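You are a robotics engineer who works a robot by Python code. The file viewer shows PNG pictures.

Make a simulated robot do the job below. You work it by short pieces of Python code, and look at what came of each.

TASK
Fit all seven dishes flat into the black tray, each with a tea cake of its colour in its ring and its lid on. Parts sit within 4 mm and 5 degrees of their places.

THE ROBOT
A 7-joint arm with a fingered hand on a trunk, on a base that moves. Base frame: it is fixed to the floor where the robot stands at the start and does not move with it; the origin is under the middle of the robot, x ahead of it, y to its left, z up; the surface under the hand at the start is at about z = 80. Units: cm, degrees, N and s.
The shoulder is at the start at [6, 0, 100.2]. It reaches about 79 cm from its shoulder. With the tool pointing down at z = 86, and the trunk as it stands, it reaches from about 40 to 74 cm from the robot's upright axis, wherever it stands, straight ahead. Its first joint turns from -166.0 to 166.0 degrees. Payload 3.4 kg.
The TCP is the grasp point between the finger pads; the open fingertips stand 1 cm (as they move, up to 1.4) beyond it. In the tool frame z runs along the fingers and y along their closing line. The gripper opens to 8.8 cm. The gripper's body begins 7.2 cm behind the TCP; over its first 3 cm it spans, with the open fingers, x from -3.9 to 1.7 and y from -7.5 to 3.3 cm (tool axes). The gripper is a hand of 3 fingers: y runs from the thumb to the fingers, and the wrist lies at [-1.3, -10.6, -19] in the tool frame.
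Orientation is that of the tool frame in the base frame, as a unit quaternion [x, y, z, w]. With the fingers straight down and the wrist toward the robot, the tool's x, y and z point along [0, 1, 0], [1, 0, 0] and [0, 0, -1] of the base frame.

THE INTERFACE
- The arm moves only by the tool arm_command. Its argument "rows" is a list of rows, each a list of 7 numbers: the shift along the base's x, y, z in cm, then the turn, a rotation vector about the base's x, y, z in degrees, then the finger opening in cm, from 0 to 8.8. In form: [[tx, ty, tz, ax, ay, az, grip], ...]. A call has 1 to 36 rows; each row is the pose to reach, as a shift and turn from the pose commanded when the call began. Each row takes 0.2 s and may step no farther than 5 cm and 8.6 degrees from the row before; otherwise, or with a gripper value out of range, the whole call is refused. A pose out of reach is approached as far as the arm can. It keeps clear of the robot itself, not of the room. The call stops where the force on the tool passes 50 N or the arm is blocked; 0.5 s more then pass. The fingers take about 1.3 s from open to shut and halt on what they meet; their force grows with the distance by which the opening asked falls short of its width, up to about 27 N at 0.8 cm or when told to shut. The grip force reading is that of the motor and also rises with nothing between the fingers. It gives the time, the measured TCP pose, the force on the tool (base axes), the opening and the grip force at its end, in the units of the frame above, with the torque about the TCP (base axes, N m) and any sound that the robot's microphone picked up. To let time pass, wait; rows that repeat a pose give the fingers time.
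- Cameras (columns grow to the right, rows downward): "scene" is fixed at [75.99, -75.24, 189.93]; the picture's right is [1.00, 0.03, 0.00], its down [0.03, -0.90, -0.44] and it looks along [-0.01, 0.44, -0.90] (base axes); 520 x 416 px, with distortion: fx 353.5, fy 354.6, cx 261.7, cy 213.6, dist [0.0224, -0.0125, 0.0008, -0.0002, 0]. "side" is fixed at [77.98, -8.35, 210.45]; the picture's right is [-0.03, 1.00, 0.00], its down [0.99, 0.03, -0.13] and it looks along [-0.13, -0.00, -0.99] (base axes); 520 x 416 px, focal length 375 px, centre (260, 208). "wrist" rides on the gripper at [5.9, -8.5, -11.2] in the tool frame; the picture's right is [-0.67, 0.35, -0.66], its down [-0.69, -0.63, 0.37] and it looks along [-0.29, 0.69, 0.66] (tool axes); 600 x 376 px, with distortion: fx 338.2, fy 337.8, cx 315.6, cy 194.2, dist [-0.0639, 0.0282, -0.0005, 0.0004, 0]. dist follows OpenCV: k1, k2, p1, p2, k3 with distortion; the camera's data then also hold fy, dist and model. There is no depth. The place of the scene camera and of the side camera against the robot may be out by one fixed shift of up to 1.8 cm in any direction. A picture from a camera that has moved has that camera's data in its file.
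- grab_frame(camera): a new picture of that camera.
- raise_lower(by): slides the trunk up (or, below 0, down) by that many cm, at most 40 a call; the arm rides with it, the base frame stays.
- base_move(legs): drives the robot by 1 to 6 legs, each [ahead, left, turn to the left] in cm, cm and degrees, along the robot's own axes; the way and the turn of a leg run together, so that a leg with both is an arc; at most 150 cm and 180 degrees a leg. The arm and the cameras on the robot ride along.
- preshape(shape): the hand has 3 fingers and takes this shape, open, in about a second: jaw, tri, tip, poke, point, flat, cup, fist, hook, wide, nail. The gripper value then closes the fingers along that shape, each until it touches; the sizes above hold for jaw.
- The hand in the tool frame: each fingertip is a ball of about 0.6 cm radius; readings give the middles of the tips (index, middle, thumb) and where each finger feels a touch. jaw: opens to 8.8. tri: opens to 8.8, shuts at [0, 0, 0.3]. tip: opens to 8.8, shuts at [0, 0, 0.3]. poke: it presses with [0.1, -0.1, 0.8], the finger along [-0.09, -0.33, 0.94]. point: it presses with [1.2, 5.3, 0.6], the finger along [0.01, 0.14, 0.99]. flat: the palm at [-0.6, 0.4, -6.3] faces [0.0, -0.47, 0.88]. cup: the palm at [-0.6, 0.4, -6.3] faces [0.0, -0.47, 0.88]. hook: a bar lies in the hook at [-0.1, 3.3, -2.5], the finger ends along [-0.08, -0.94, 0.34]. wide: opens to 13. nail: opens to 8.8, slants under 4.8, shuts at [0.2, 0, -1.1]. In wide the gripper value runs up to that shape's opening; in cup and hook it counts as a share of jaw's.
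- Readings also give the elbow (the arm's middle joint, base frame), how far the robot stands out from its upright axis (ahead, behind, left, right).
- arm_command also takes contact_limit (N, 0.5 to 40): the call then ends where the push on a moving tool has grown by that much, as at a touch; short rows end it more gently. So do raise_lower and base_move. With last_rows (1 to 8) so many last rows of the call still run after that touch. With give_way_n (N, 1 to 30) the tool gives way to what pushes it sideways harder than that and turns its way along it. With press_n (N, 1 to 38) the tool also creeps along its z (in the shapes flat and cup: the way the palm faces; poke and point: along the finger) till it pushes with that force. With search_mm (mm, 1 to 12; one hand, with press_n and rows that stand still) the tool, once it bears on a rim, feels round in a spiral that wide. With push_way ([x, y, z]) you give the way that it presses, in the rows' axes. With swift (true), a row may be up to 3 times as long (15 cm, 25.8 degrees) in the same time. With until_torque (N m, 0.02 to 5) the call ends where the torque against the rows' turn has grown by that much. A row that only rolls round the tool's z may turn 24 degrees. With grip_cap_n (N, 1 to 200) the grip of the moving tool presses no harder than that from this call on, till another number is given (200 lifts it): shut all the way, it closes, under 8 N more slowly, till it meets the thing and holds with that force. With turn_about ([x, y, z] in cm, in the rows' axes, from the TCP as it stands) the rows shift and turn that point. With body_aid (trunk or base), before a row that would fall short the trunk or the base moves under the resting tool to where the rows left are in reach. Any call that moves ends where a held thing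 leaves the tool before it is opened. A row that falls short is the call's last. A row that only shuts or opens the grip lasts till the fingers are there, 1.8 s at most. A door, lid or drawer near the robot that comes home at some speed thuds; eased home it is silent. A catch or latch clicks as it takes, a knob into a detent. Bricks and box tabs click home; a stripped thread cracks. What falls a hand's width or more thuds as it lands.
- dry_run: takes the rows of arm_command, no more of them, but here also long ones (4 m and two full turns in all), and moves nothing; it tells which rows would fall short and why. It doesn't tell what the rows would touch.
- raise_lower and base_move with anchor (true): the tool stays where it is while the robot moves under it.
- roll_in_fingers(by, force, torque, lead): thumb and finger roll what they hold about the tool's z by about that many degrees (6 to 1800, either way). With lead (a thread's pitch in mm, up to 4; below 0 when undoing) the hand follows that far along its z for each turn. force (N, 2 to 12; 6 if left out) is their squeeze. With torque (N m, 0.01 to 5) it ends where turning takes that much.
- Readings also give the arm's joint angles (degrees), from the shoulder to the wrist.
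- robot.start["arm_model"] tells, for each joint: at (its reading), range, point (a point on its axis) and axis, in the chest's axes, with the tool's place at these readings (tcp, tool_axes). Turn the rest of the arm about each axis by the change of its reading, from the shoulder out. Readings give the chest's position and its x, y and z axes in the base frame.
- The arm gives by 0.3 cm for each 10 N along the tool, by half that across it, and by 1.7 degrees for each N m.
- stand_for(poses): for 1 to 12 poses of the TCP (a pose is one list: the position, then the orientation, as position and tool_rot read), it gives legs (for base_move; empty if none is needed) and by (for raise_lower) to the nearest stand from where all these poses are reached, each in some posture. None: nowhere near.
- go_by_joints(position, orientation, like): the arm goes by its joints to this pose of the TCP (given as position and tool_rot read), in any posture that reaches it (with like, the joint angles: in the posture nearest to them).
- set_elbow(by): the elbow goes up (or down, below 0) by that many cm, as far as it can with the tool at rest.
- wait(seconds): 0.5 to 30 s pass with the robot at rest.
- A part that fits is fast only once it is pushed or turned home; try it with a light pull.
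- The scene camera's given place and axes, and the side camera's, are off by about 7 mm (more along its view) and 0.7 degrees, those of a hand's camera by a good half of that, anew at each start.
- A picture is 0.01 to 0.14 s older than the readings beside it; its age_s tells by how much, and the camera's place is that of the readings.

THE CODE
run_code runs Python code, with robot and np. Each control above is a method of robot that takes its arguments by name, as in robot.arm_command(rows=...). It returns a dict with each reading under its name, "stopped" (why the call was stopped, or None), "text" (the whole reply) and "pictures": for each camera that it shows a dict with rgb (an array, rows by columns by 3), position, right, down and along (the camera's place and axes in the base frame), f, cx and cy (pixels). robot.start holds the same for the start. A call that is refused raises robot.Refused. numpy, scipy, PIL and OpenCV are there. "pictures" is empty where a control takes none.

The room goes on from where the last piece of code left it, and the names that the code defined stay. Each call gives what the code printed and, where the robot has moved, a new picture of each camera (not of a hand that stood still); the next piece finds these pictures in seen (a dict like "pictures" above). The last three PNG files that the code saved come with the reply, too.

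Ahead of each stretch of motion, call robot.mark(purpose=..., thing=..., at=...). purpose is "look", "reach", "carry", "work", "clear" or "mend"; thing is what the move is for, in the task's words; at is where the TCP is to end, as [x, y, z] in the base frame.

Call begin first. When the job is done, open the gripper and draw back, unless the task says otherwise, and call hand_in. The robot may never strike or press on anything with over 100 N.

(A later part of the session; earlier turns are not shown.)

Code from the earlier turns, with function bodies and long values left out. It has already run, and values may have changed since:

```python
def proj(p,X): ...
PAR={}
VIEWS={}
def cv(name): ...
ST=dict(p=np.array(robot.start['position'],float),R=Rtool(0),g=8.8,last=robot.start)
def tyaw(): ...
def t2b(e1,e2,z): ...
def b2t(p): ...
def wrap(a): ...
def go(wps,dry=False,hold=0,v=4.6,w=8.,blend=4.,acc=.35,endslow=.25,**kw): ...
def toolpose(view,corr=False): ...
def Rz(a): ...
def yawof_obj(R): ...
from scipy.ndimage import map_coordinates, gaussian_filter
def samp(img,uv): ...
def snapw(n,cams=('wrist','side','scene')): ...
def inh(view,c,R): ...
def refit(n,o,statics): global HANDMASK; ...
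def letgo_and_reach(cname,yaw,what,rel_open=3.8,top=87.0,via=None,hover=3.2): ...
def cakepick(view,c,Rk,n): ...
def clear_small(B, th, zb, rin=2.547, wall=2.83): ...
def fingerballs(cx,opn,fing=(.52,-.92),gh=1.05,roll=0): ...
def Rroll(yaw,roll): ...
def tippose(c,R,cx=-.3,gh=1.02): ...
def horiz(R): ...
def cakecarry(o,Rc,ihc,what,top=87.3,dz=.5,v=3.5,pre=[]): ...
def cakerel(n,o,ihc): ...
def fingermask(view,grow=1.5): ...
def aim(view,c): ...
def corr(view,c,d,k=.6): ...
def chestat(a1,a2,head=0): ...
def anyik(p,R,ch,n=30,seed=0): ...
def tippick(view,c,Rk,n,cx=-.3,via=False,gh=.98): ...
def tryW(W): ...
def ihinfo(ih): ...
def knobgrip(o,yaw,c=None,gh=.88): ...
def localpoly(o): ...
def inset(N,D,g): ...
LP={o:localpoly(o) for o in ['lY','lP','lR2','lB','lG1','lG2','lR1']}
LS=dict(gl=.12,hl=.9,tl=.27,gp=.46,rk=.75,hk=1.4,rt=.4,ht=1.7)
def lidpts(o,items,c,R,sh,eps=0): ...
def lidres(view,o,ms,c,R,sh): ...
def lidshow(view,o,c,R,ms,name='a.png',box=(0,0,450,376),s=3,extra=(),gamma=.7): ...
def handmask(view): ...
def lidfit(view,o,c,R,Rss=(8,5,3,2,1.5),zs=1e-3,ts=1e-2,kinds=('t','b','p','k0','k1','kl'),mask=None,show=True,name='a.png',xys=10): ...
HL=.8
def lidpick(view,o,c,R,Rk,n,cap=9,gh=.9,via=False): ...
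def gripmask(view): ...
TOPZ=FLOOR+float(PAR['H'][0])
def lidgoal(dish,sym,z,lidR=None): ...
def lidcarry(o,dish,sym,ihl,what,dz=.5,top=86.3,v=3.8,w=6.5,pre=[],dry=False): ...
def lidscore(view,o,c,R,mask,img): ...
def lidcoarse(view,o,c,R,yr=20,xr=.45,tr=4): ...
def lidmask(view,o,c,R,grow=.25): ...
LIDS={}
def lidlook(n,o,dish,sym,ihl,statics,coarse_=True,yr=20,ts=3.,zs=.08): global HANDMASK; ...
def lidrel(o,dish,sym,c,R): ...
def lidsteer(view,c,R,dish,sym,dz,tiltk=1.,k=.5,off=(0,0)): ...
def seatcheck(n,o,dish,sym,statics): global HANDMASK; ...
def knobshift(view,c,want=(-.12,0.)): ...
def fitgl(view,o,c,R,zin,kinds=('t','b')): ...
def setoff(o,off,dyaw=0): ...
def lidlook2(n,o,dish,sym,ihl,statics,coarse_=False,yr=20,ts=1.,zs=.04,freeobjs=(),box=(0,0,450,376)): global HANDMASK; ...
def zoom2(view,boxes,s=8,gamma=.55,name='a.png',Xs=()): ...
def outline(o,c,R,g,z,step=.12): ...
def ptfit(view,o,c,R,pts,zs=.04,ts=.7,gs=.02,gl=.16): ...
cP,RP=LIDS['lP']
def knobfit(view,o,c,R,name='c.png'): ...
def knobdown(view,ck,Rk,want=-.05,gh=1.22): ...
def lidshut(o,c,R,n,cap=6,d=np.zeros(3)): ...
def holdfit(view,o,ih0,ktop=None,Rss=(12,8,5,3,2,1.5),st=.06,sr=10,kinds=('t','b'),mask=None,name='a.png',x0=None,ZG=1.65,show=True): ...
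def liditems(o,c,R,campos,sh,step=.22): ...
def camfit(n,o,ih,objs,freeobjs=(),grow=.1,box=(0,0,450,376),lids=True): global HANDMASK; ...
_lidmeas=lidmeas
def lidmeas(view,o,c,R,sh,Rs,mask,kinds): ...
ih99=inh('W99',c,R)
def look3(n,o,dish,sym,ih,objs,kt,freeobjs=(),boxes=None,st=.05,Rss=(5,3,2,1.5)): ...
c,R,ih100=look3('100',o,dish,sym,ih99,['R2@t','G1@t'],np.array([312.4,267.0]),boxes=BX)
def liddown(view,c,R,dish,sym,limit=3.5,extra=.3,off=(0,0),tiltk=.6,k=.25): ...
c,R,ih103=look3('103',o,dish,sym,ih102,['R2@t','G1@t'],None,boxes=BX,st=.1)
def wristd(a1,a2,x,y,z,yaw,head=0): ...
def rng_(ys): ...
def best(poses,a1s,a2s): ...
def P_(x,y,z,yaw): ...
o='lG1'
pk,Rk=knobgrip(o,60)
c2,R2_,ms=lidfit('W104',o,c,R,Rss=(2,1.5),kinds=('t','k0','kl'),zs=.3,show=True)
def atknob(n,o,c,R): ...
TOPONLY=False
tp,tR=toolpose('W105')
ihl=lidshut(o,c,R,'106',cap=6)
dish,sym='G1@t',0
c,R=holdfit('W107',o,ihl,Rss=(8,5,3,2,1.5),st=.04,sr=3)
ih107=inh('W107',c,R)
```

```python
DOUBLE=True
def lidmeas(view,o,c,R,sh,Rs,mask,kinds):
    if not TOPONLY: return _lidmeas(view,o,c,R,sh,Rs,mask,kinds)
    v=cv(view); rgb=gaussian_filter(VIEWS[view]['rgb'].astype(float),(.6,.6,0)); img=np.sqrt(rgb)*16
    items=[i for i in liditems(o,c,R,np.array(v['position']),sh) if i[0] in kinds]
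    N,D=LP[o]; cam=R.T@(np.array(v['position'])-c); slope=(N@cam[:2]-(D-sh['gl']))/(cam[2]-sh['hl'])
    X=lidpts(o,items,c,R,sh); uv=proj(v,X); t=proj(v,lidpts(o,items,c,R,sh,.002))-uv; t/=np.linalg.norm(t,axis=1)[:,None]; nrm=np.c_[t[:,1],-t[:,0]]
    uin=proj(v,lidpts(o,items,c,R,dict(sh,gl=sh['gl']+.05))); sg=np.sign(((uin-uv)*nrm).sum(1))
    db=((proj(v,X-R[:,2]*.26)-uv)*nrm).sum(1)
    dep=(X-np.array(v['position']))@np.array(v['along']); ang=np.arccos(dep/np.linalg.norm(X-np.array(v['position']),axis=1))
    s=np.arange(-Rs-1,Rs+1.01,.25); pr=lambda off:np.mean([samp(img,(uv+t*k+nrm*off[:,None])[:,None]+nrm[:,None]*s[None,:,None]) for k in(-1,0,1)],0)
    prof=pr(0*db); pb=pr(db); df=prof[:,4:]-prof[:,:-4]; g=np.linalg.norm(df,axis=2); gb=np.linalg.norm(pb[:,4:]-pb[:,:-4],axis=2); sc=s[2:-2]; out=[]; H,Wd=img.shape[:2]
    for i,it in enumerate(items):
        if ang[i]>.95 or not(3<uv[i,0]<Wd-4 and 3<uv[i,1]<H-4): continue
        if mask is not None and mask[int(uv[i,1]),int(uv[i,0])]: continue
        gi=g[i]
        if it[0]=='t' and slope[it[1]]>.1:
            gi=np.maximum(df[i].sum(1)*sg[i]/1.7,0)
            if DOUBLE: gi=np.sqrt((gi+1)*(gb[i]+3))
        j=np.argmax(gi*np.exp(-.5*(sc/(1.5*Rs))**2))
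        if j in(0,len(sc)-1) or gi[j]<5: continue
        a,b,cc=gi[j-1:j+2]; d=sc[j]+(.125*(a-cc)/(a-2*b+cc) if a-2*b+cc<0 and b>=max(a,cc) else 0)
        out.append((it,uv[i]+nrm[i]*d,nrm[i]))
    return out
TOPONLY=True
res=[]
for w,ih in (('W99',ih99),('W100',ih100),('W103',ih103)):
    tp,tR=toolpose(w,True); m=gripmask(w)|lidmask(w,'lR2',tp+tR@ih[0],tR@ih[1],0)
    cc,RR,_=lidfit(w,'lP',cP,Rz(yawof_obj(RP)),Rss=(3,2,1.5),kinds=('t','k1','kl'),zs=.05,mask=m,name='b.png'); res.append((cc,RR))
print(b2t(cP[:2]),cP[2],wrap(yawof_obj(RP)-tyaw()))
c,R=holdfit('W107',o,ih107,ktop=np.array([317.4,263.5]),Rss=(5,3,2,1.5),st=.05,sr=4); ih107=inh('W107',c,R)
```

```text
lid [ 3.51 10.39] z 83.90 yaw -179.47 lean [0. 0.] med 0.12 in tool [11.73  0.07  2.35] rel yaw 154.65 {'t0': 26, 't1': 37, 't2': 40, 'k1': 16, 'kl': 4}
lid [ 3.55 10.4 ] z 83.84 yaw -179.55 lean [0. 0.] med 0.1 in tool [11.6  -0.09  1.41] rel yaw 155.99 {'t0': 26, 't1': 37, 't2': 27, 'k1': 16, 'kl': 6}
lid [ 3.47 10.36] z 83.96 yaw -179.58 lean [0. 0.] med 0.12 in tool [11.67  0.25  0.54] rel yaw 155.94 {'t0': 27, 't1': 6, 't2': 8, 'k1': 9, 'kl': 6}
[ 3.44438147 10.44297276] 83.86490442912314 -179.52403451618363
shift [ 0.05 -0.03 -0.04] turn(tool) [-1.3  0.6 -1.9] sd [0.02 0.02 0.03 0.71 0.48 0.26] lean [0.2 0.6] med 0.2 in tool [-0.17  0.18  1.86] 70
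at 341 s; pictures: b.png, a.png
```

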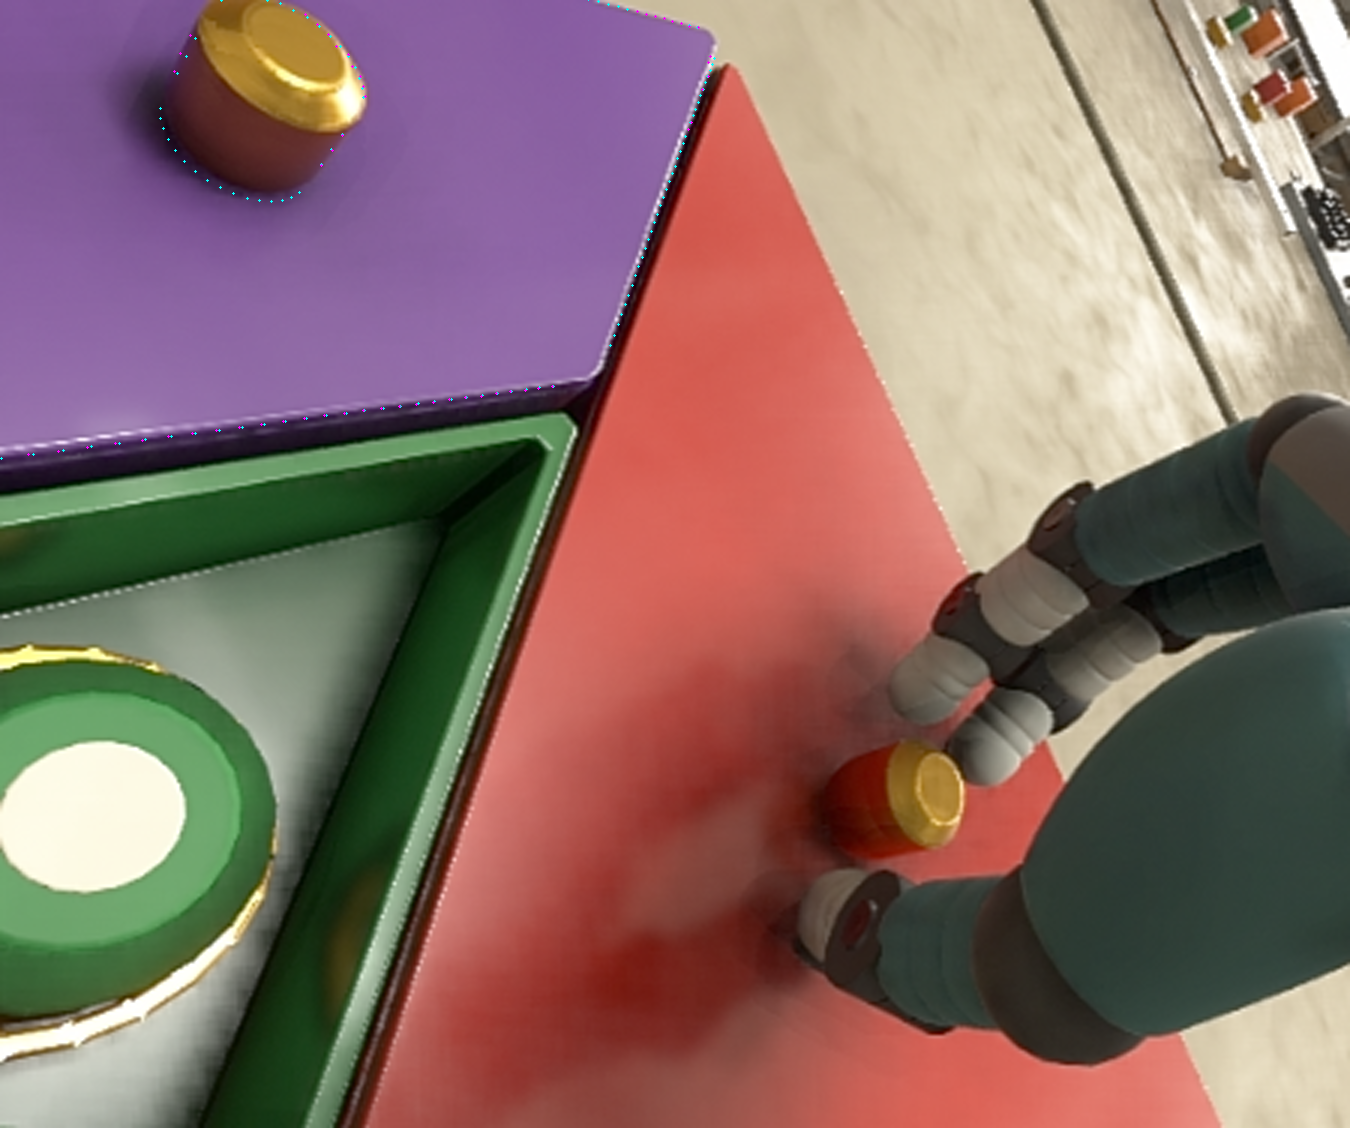

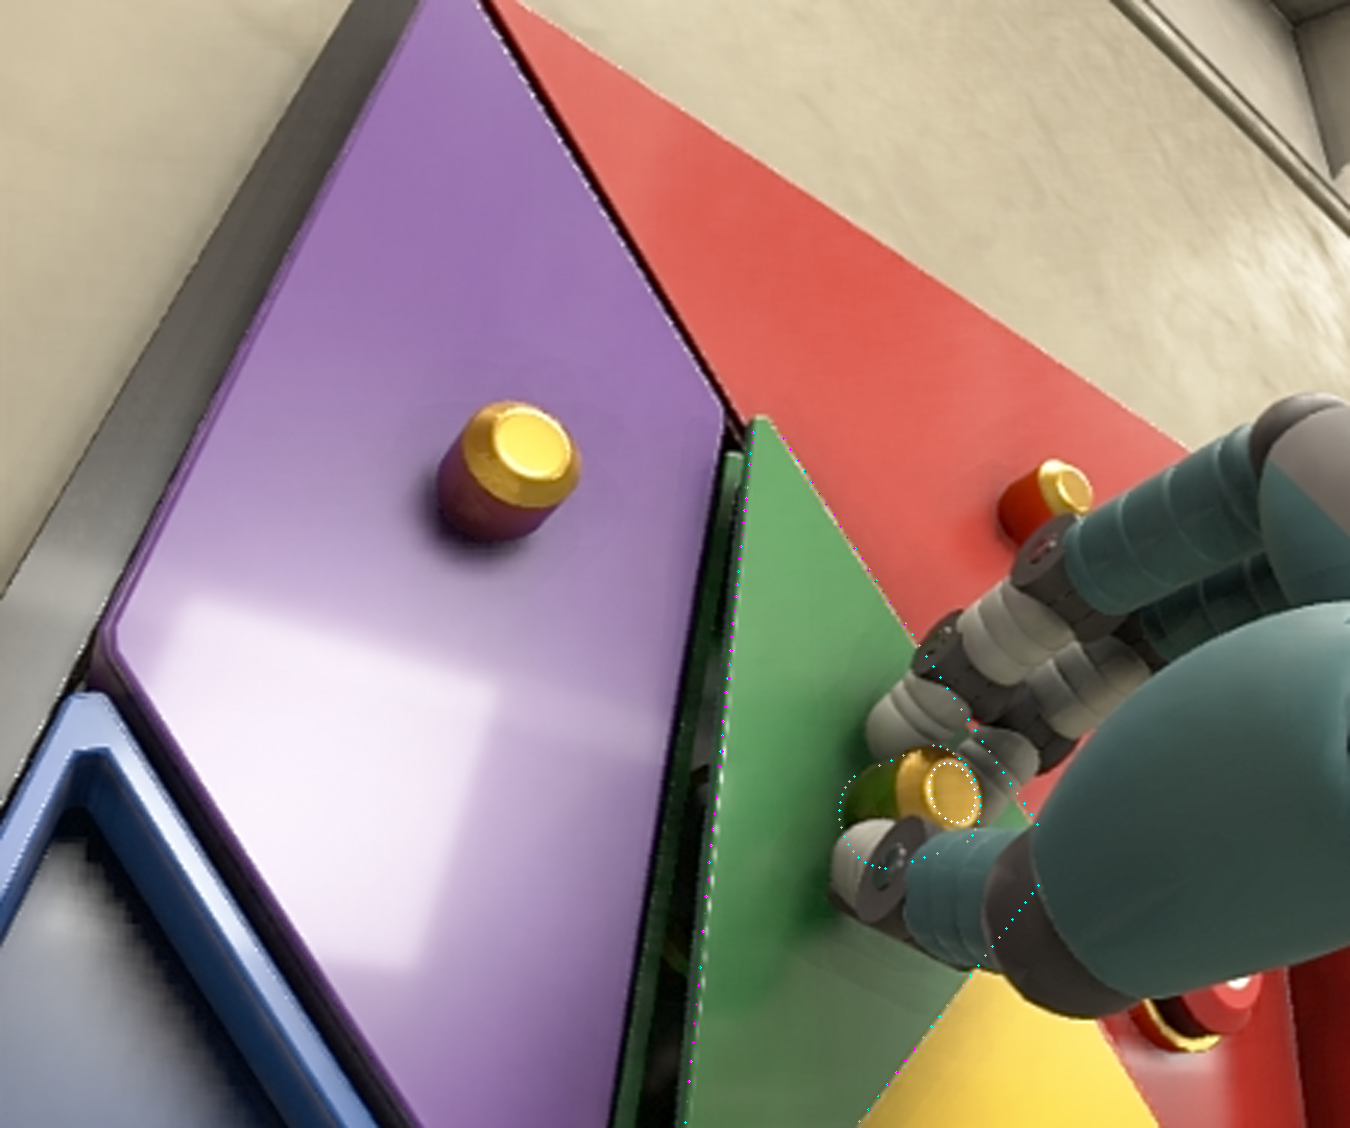

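```python
cP=t2b(3.51,10.39,83.9); RP=Rz(tyaw()-179.53); LIDS['lP']=(cP,RP)
def reflid(view,q,o=None,c=None,R=None,name='c.png',show=True,Rss=(6,4,2.5,1.5),kinds=('t','k1','kl')):
    m=gripmask(view)
    if o: m=m|lidmask(view,o,c,R,.1)
    cq,Rq=LIDS[q]; cc,RR,ms=lidfit(view,q,cq,Rq,Rss=Rss,kinds=kinds,zs=.08,mask=m,name=name,show=show)
    print(q,'seen - stored',(cc-cq).round(2),'yaw %.2f'%wrap(yawof_obj(RR)-yawof_obj(Rq))); return cc,RR
c,R=camfit('107',o,ih107,['G1@t','B@t','R1@t','T']); lidrel(o,dish,sym,c,R)
cc,RR=reflid('W107','lP',o,c,R,name='a.png')
pd,Rd=lidgoal(dish,sym,TOPZ); ps,Rs_=lidgoal(dish,sym,TOPZ-.55)
BX=[(220,120,300,190),(205,220,285,290),(190,306,270,376),(270,306,350,376)]
zoom2('W107',BX,gamma=.55,name='c.png',Xs=[(outline(o,c,R,LS['gl'],.8,.2),(0,255,255)),(outline(o,pd,Rd,.08,0,.2),(255,255,255)),(outline(o,pd,Rd,.34,0,.2),(255,255,0)),(outline('lP',cP,RP,.13,.8,.2),(0,255,0))])
```

```text
n 74 median|r| 0.079 rms 0.162
G1@t off [-0.04 -0.15] |0.15| yaw 0.0
v [ 0.2  -0.01 -0.07 -0.06 -0.02  0.06]
lid - dish: base [-0.06  0.04] plug above rim 0.79 yaw 2.62 corners dz [0.82 0.72 0.81]
lid [ 3.44 10.48] z 84.14 yaw -179.34 lean [0. 0.] med 0.27 in tool [7.19 0.66 2.97] rel yaw -154.46 {'t0': 48, 't1': 35, 't2': 50, 't3': 26, 'k1': 5, 'kl': 4}
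lP seen - stored [-0.1   0.06  0.24] yaw 0.19
at 341 s; pictures: b.png, a.png, c.png
```

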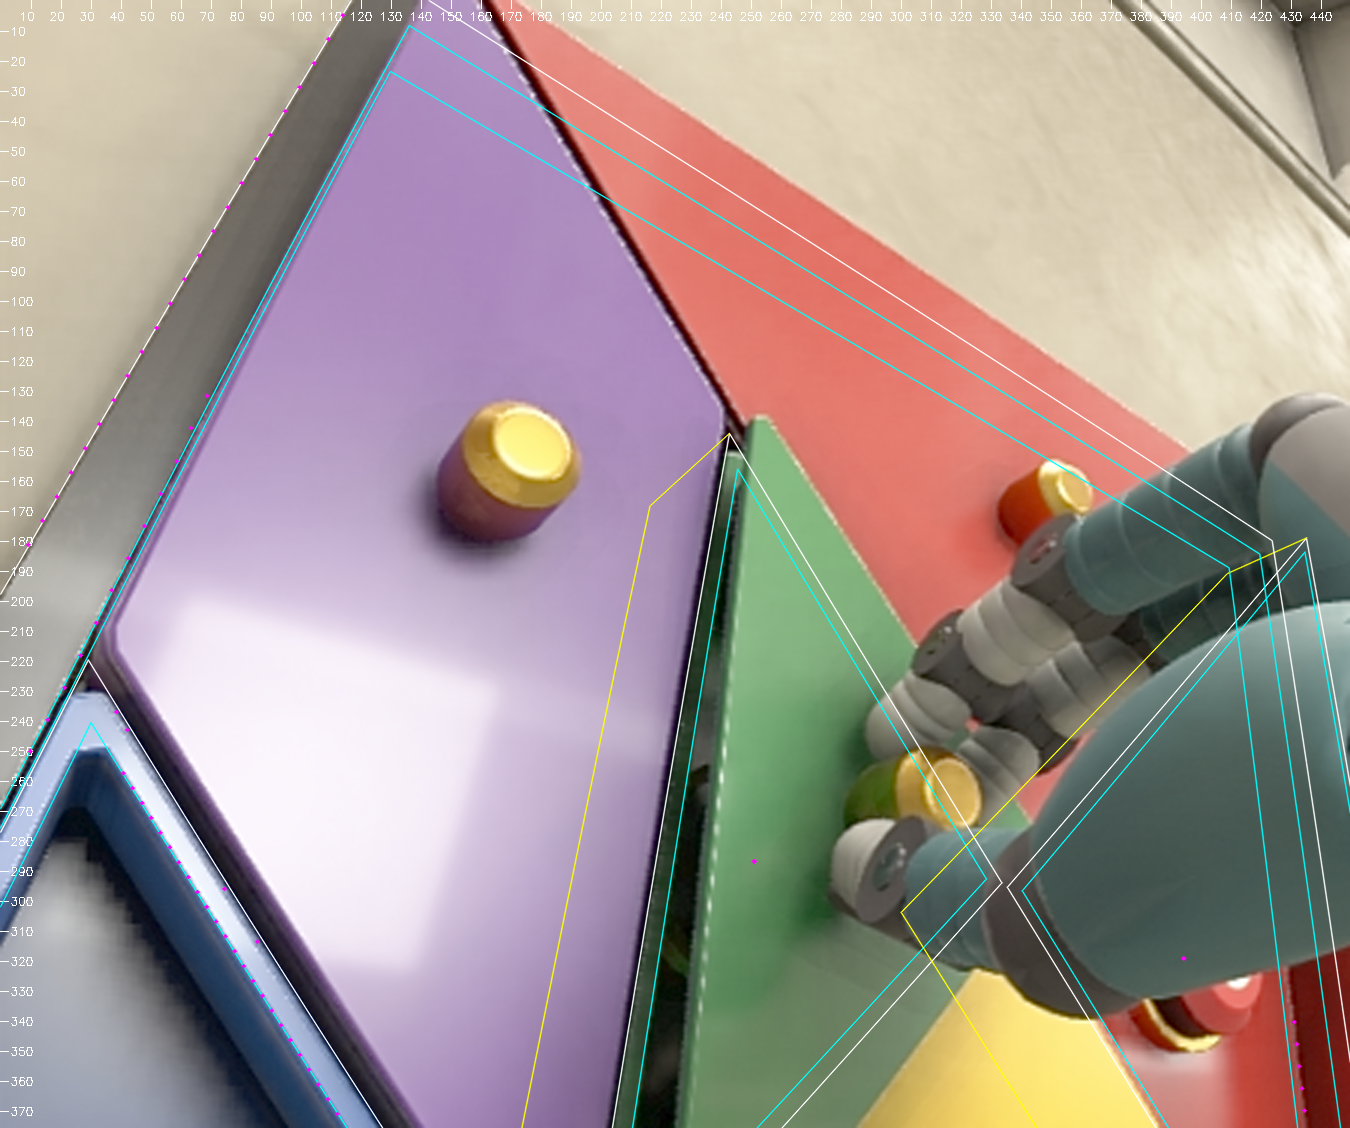

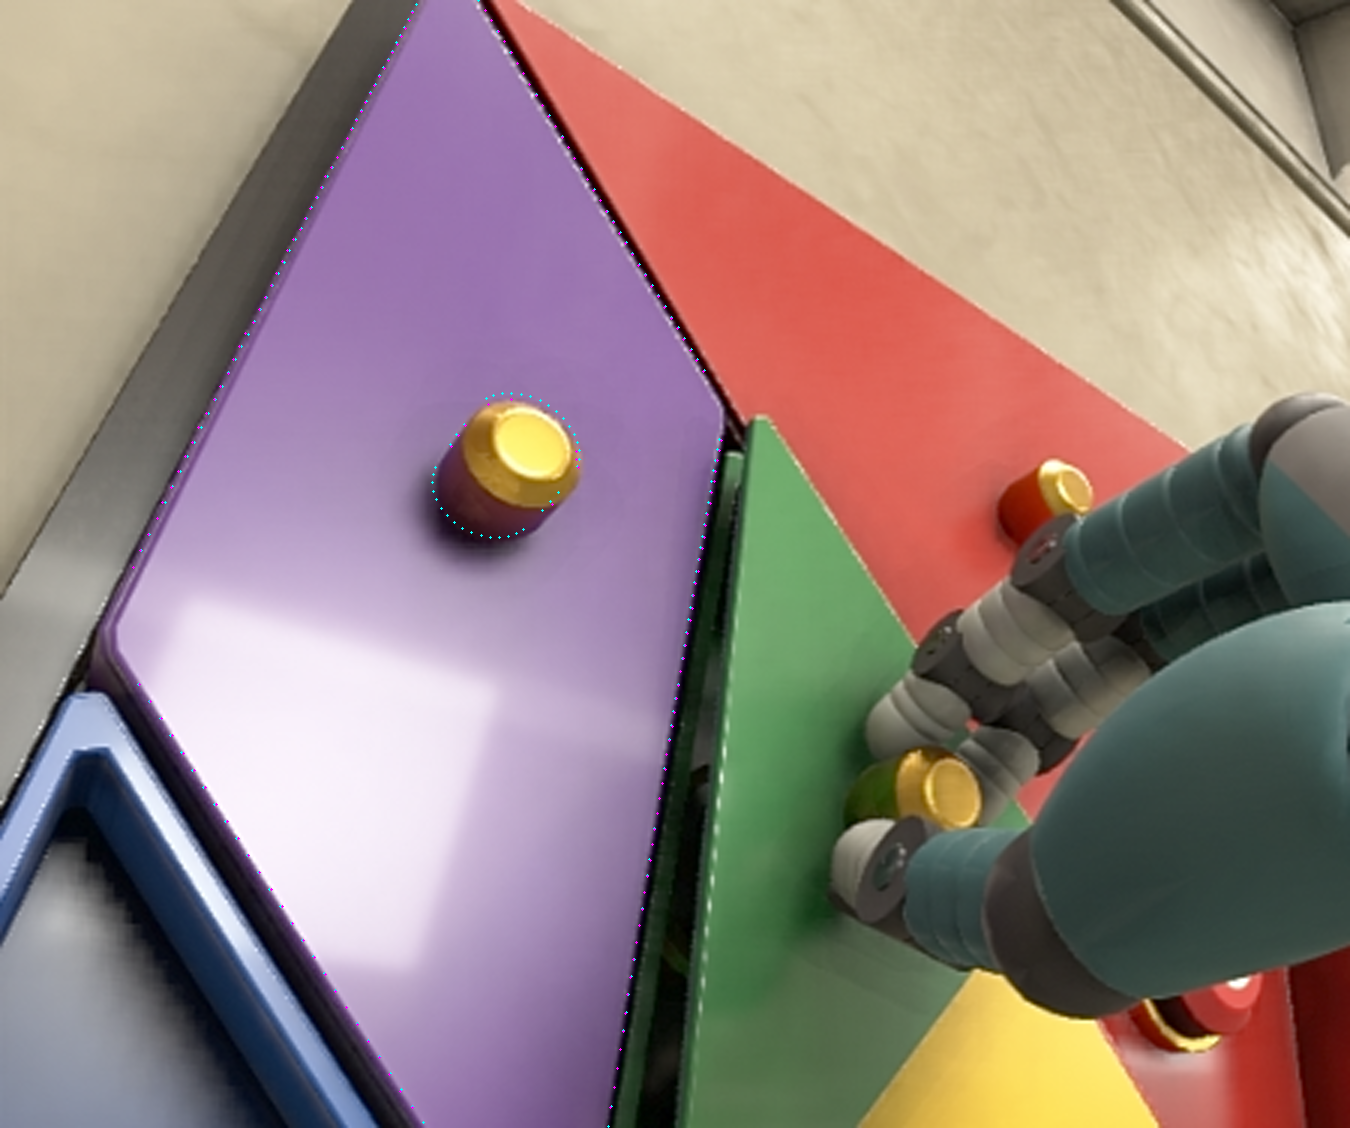

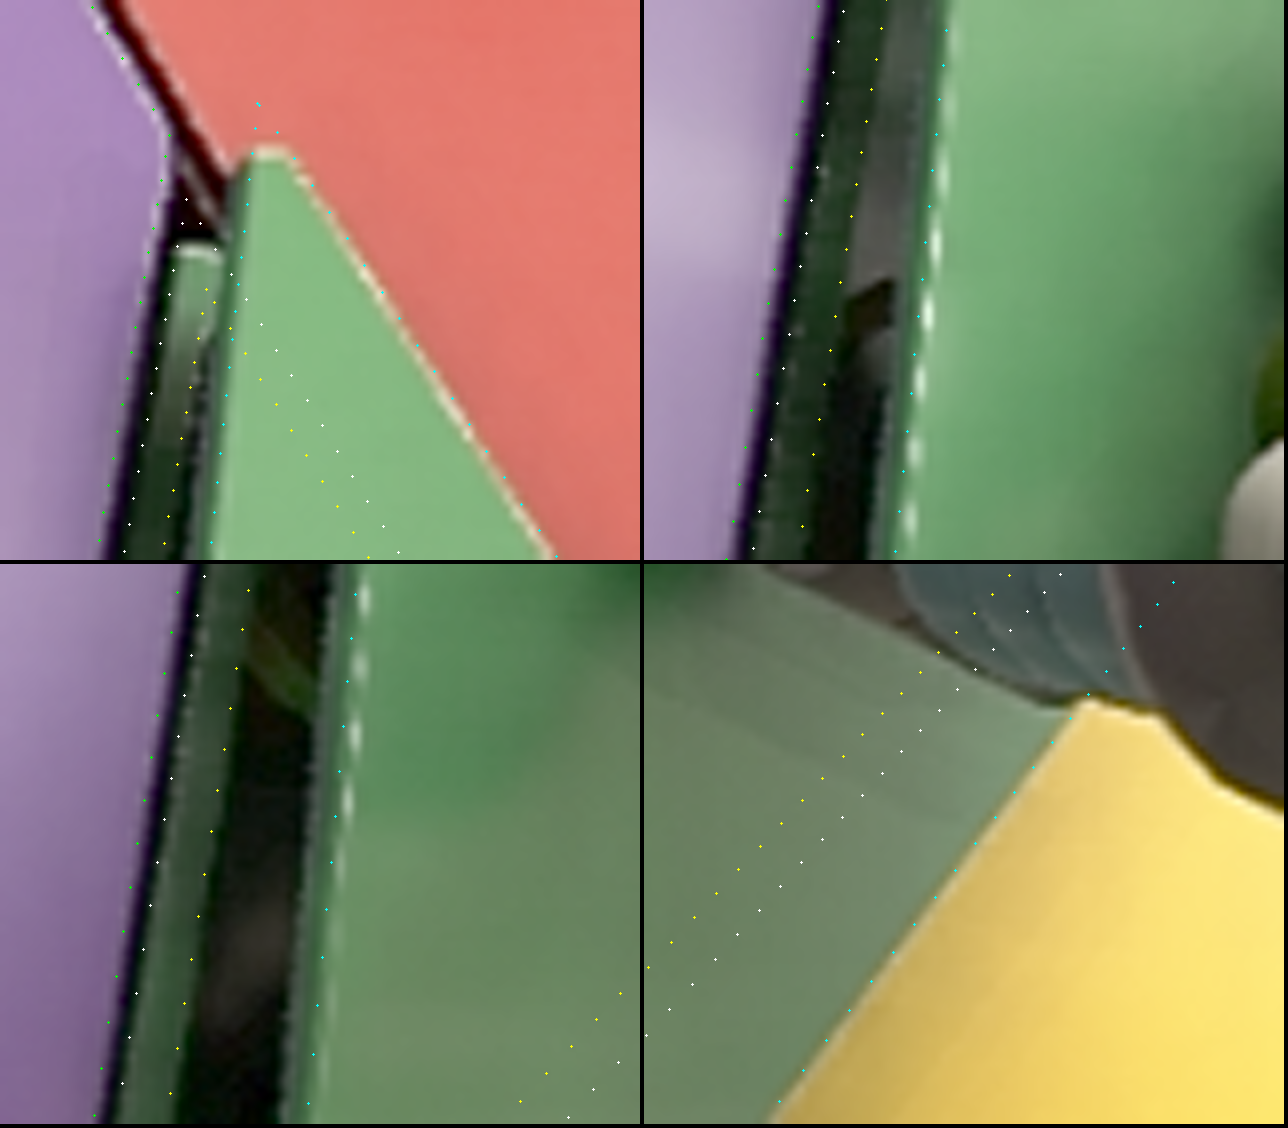

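```python
p1,R1_=lidsteer('W107',c,R,dish,sym,.33,tiltk=.5,k=.3)
print((p1-ST['p']).round(2))
r=go([(p1,R1_,0)],v=.5,w=3,hold=1,contact_limit=4)
snapw('108',('wrist',))
def look3(n,o,dish,sym,ih,objs,kt,freeobjs=(),boxes=None,st=.05,Rss=(4,3,2,1.5),sr=3):
    w='W'+n; PAR['v_'+w][:]=0
    c,R=holdfit(w,o,ih,ktop=kt,Rss=Rss,st=st,sr=sr); ih=inh(w,c,R)
    c,R=camfit(n,o,ih,objs,freeobjs=freeobjs); lidrel(o,dish,sym,c,R); pd,Rd=lidgoal(dish,sym,TOPZ); ps,Rs_=lidgoal(dish,sym,TOPZ-.55)
    X=[(outline(o,c,R,LS['gl'],.8,.2),(0,255,255)),(outline(o,pd,Rd,.08,0,.2),(255,255,255)),(outline(o,pd,Rd,.34,0,.2),(255,255,0)),(outline(o,ps,Rs_,LS['gl'],.8,.2),(255,0,255)),(c+np.array([[.42*np.cos(a),.42*np.sin(a),HL+LS['ht']] for a in np.linspace(0,6.28,24)])@R.T,(255,255,255))]
    X+=[(outline(q,*LIDS[q],.13,.8,.2),(0,255,0)) for q in LIDS if q!=o]
    if boxes: zoom2(w,boxes,gamma=.55,name='c.png',Xs=X)
    return c,R,ih
BX=[(220,120,300,190),(260,230,340,300),(190,306,270,376),(270,306,350,376)]
c,R,ih108=look3('108',o,dish,sym,ih107,['G1@t','B@t','R1@t','T'],np.array([317.4,263.5]),boxes=BX,st=.02)
```

```text
[ 0.08  0.04 -0.43]
t 342.3 pos [56.56, -9.68, 86.54] F [0.0, -0.2, 0.2] T [-0.02, -0.03, -0.04] w 0.88 gf 5.9 tips [[0.53, 1.01, 0.31], [-1.06, 0.95, 0.29], [-0.01, -1.15, 0.21]] q [-79.8, 51.7, -57.9, 125.0, 57.0, 9.1, 13.1] trunk 0.1 err [-0.05  0.22 -0.12] [-0.3 -0.  -0.1]
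    None {'touch': [[0.23, 0.66, 0.28], [-0.71, 0.7, 0.38], [-0.06, -0.69, 0.28]]}
shift [ 0.01 -0.01 -0.  ] turn(tool) [0.2 0.2 0.6] sd [0.01 0.01 0.02 0.63 0.4  0.25] lean [0.4 0.5] med 0.12 in tool [-0.16  0.17  1.86] 70
n 62 median|r| 0.064 rms 0.151
G1@t off [-0.04 -0.15] |0.15| yaw 0.0
v [ 0.07  0.03 -0.12 -0.03 -0.    0.04]
lid - dish: base [0.01 0.12] plug above rim 0.28 yaw -0.67 corners dz [0.3  0.22 0.32]
at 342 s; pictures: scene, wrist, side, a.png, b.png, c.png
```

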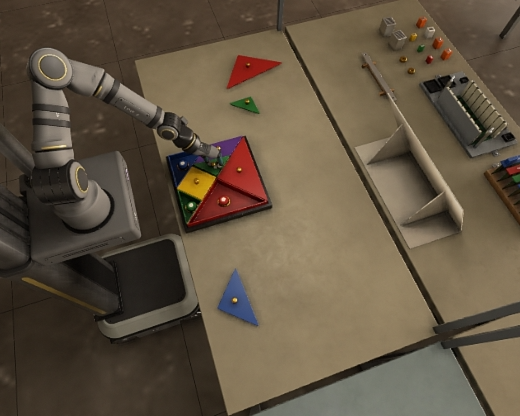

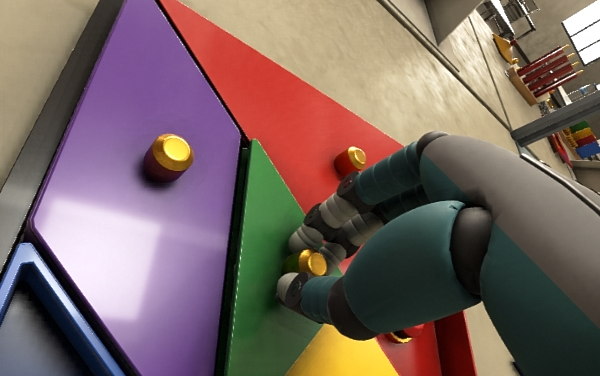

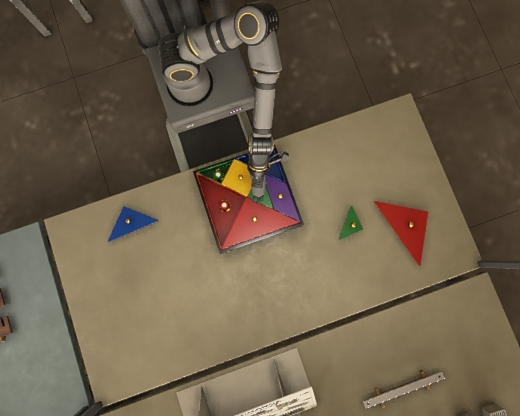

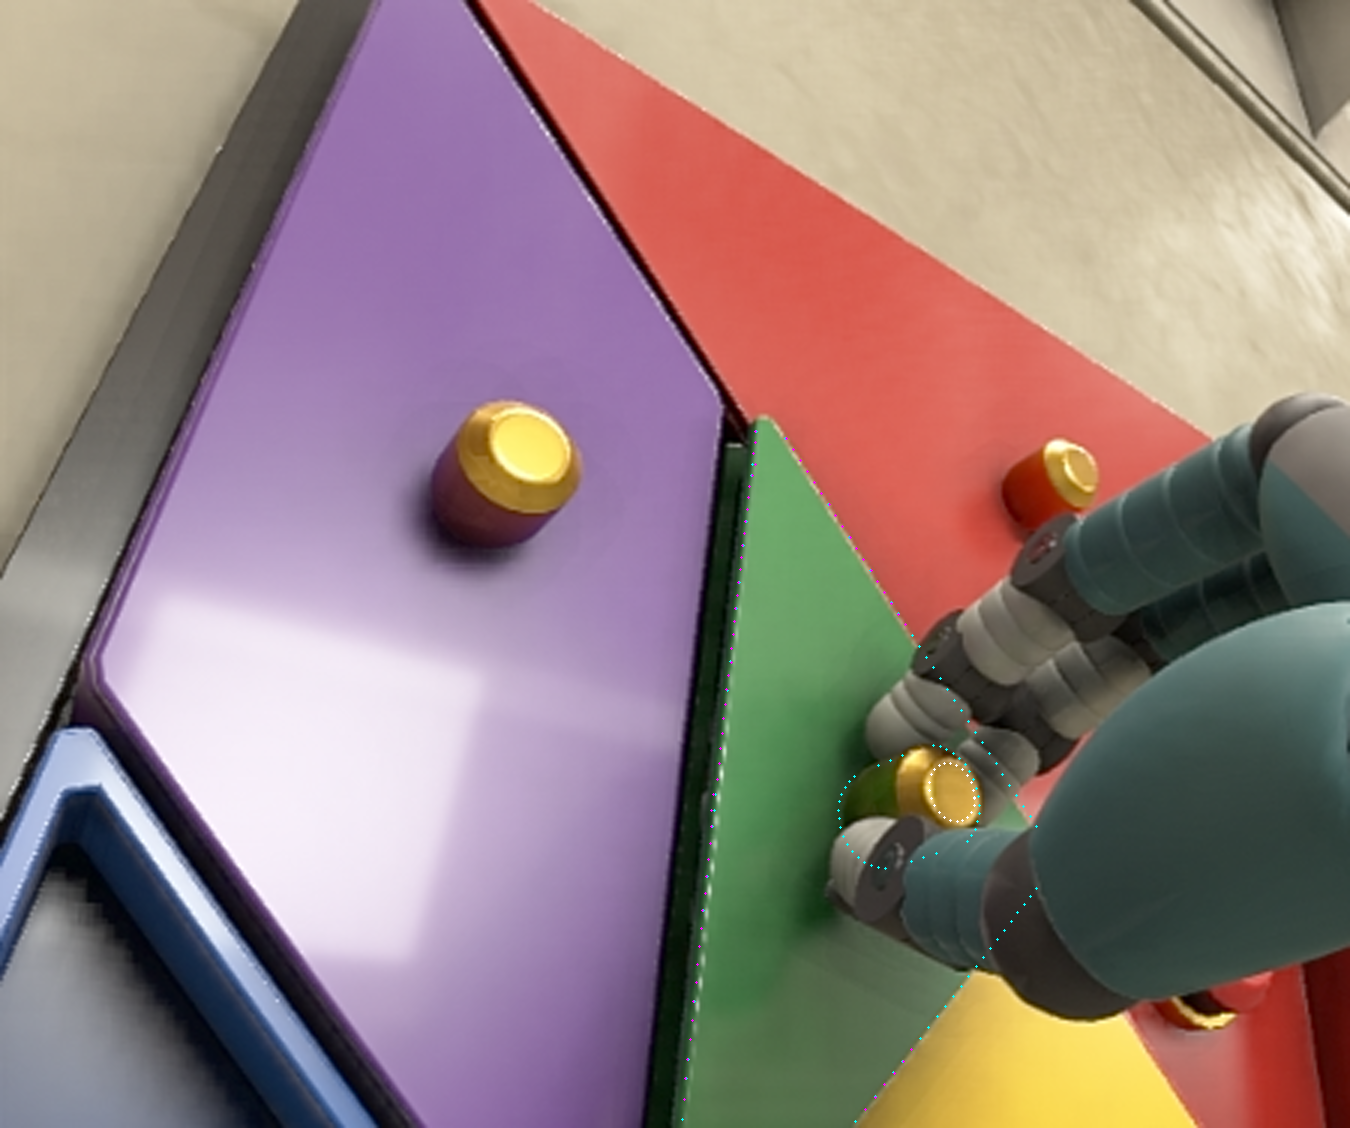

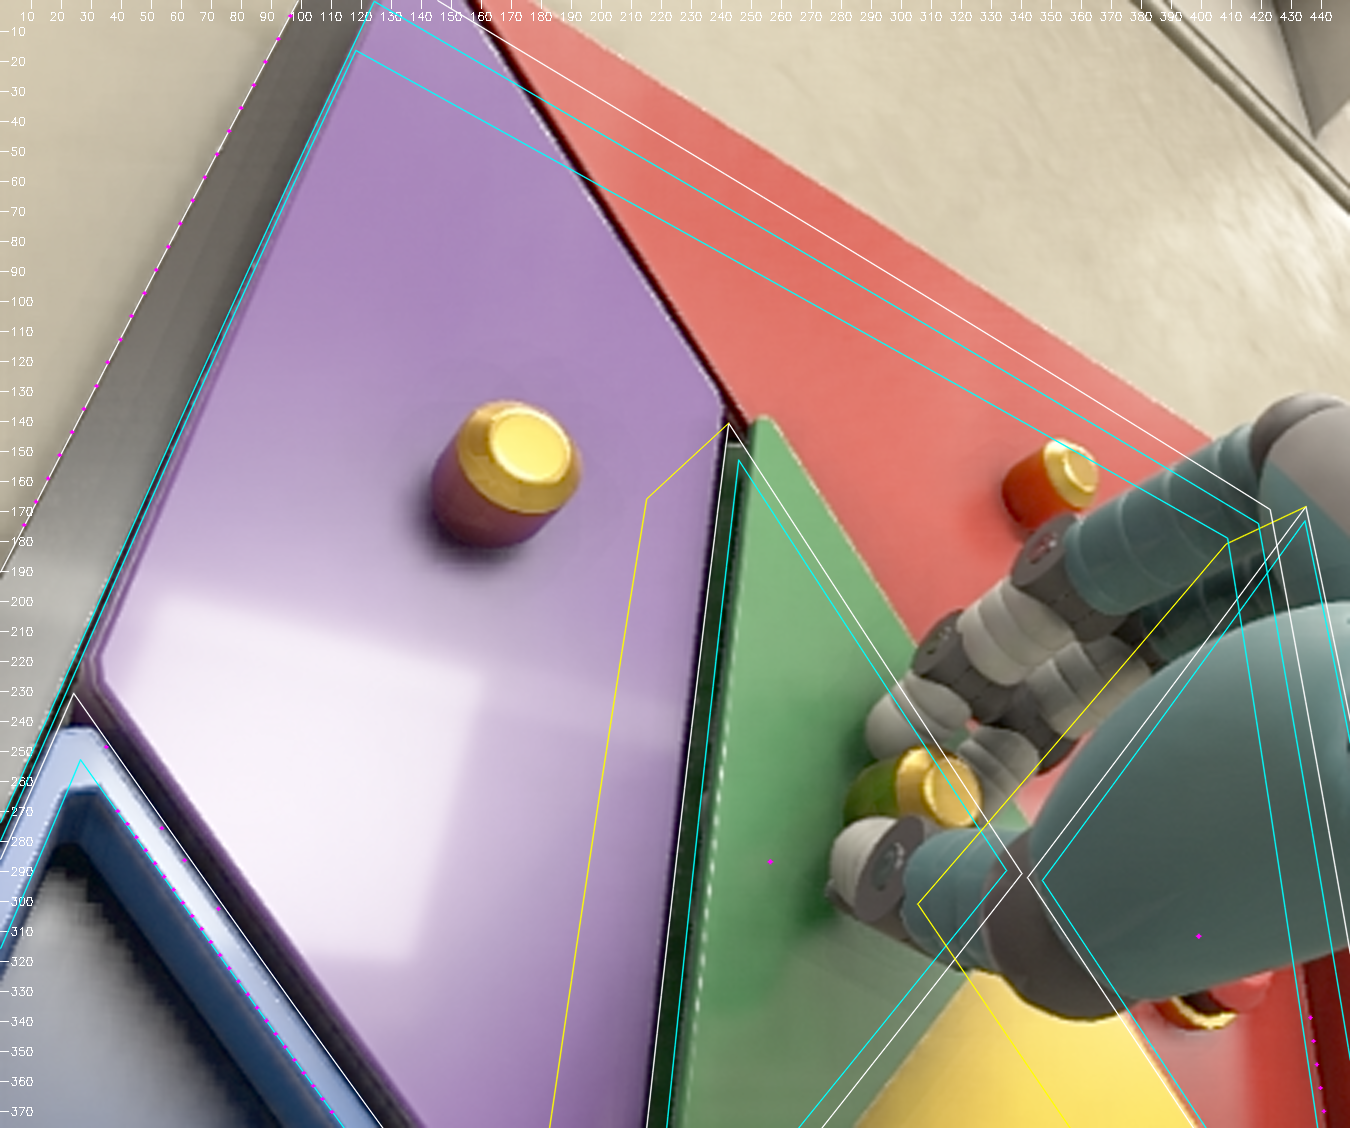

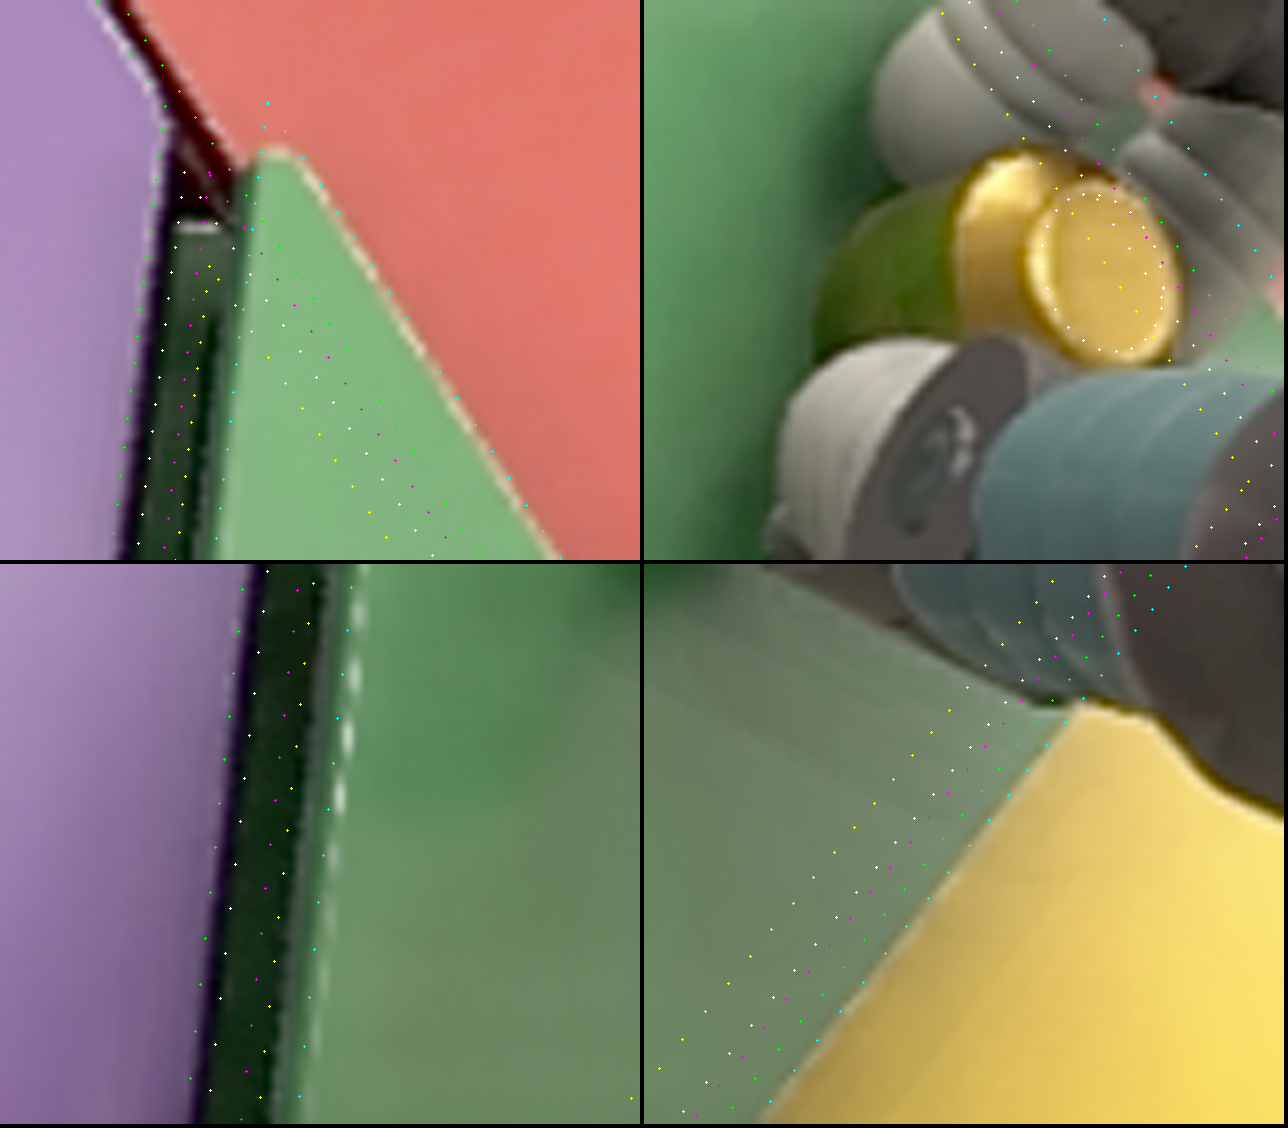

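```python
r=liddown('W108',c,R,dish,sym,tiltk=.5,k=0,off=(-.03,0))
snapw('109',('wrist',))
c,R,ih109=look3('109',o,dish,sym,ih108,['G1@t','B@t','R1@t','T'],None,boxes=BX,st=.03)
```

```text
step [-0.05 -0.13 -1.13] [ 0.3 -0.2  0.7]
t 344.6 pos [56.6, -10.03, 85.76] F [-0.6, 0.7, 1.4] T [0.0, -0.01, -0.03] w 0.94 gf 6.1 tips [[0.53, 1.01, 0.31], [-1.06, 0.95, 0.29], [-0.01, -1.15, 0.21]] q [-75.9, 49.3, -53.6, 125.7, 57.4, 5.0, 10.8] trunk 0.1 err [ 0.03 -0.    0.  ] [-0.2  0.1 -0.3]
    stopped in row 8: the force on the tool changed by as much as was asked; the commanded pose now lies on the row's line, as far along as the tool got {'touch': [[0.38, 0.68, 0.3], [-0.72, 0.74, 0.28], [-0.06, -0.67, 0.22]]}
shift [-0.02 -0.01 -0.02] turn(tool) [-1.5 -1.1 -0.3] sd [0.03 0.02 0.03 1.03 0.62 0.33] lean [-1.1  1.4] med 0.14 in tool [-0.21  0.2   1.84] 70
n 82 median|r| 0.087 rms 0.181
G1@t off [-0.04 -0.15] |0.15| yaw 0.0
v [ 0.13  0.03  0.08 -0.02  0.02 -0.02]
lid - dish: base [-0.   -0.26] plug above rim -0.52 yaw 0.11 corners dz [-0.42 -0.54 -0.65]
at 345 s; pictures: scene, wrist, side, a.png, b.png, c.png
```

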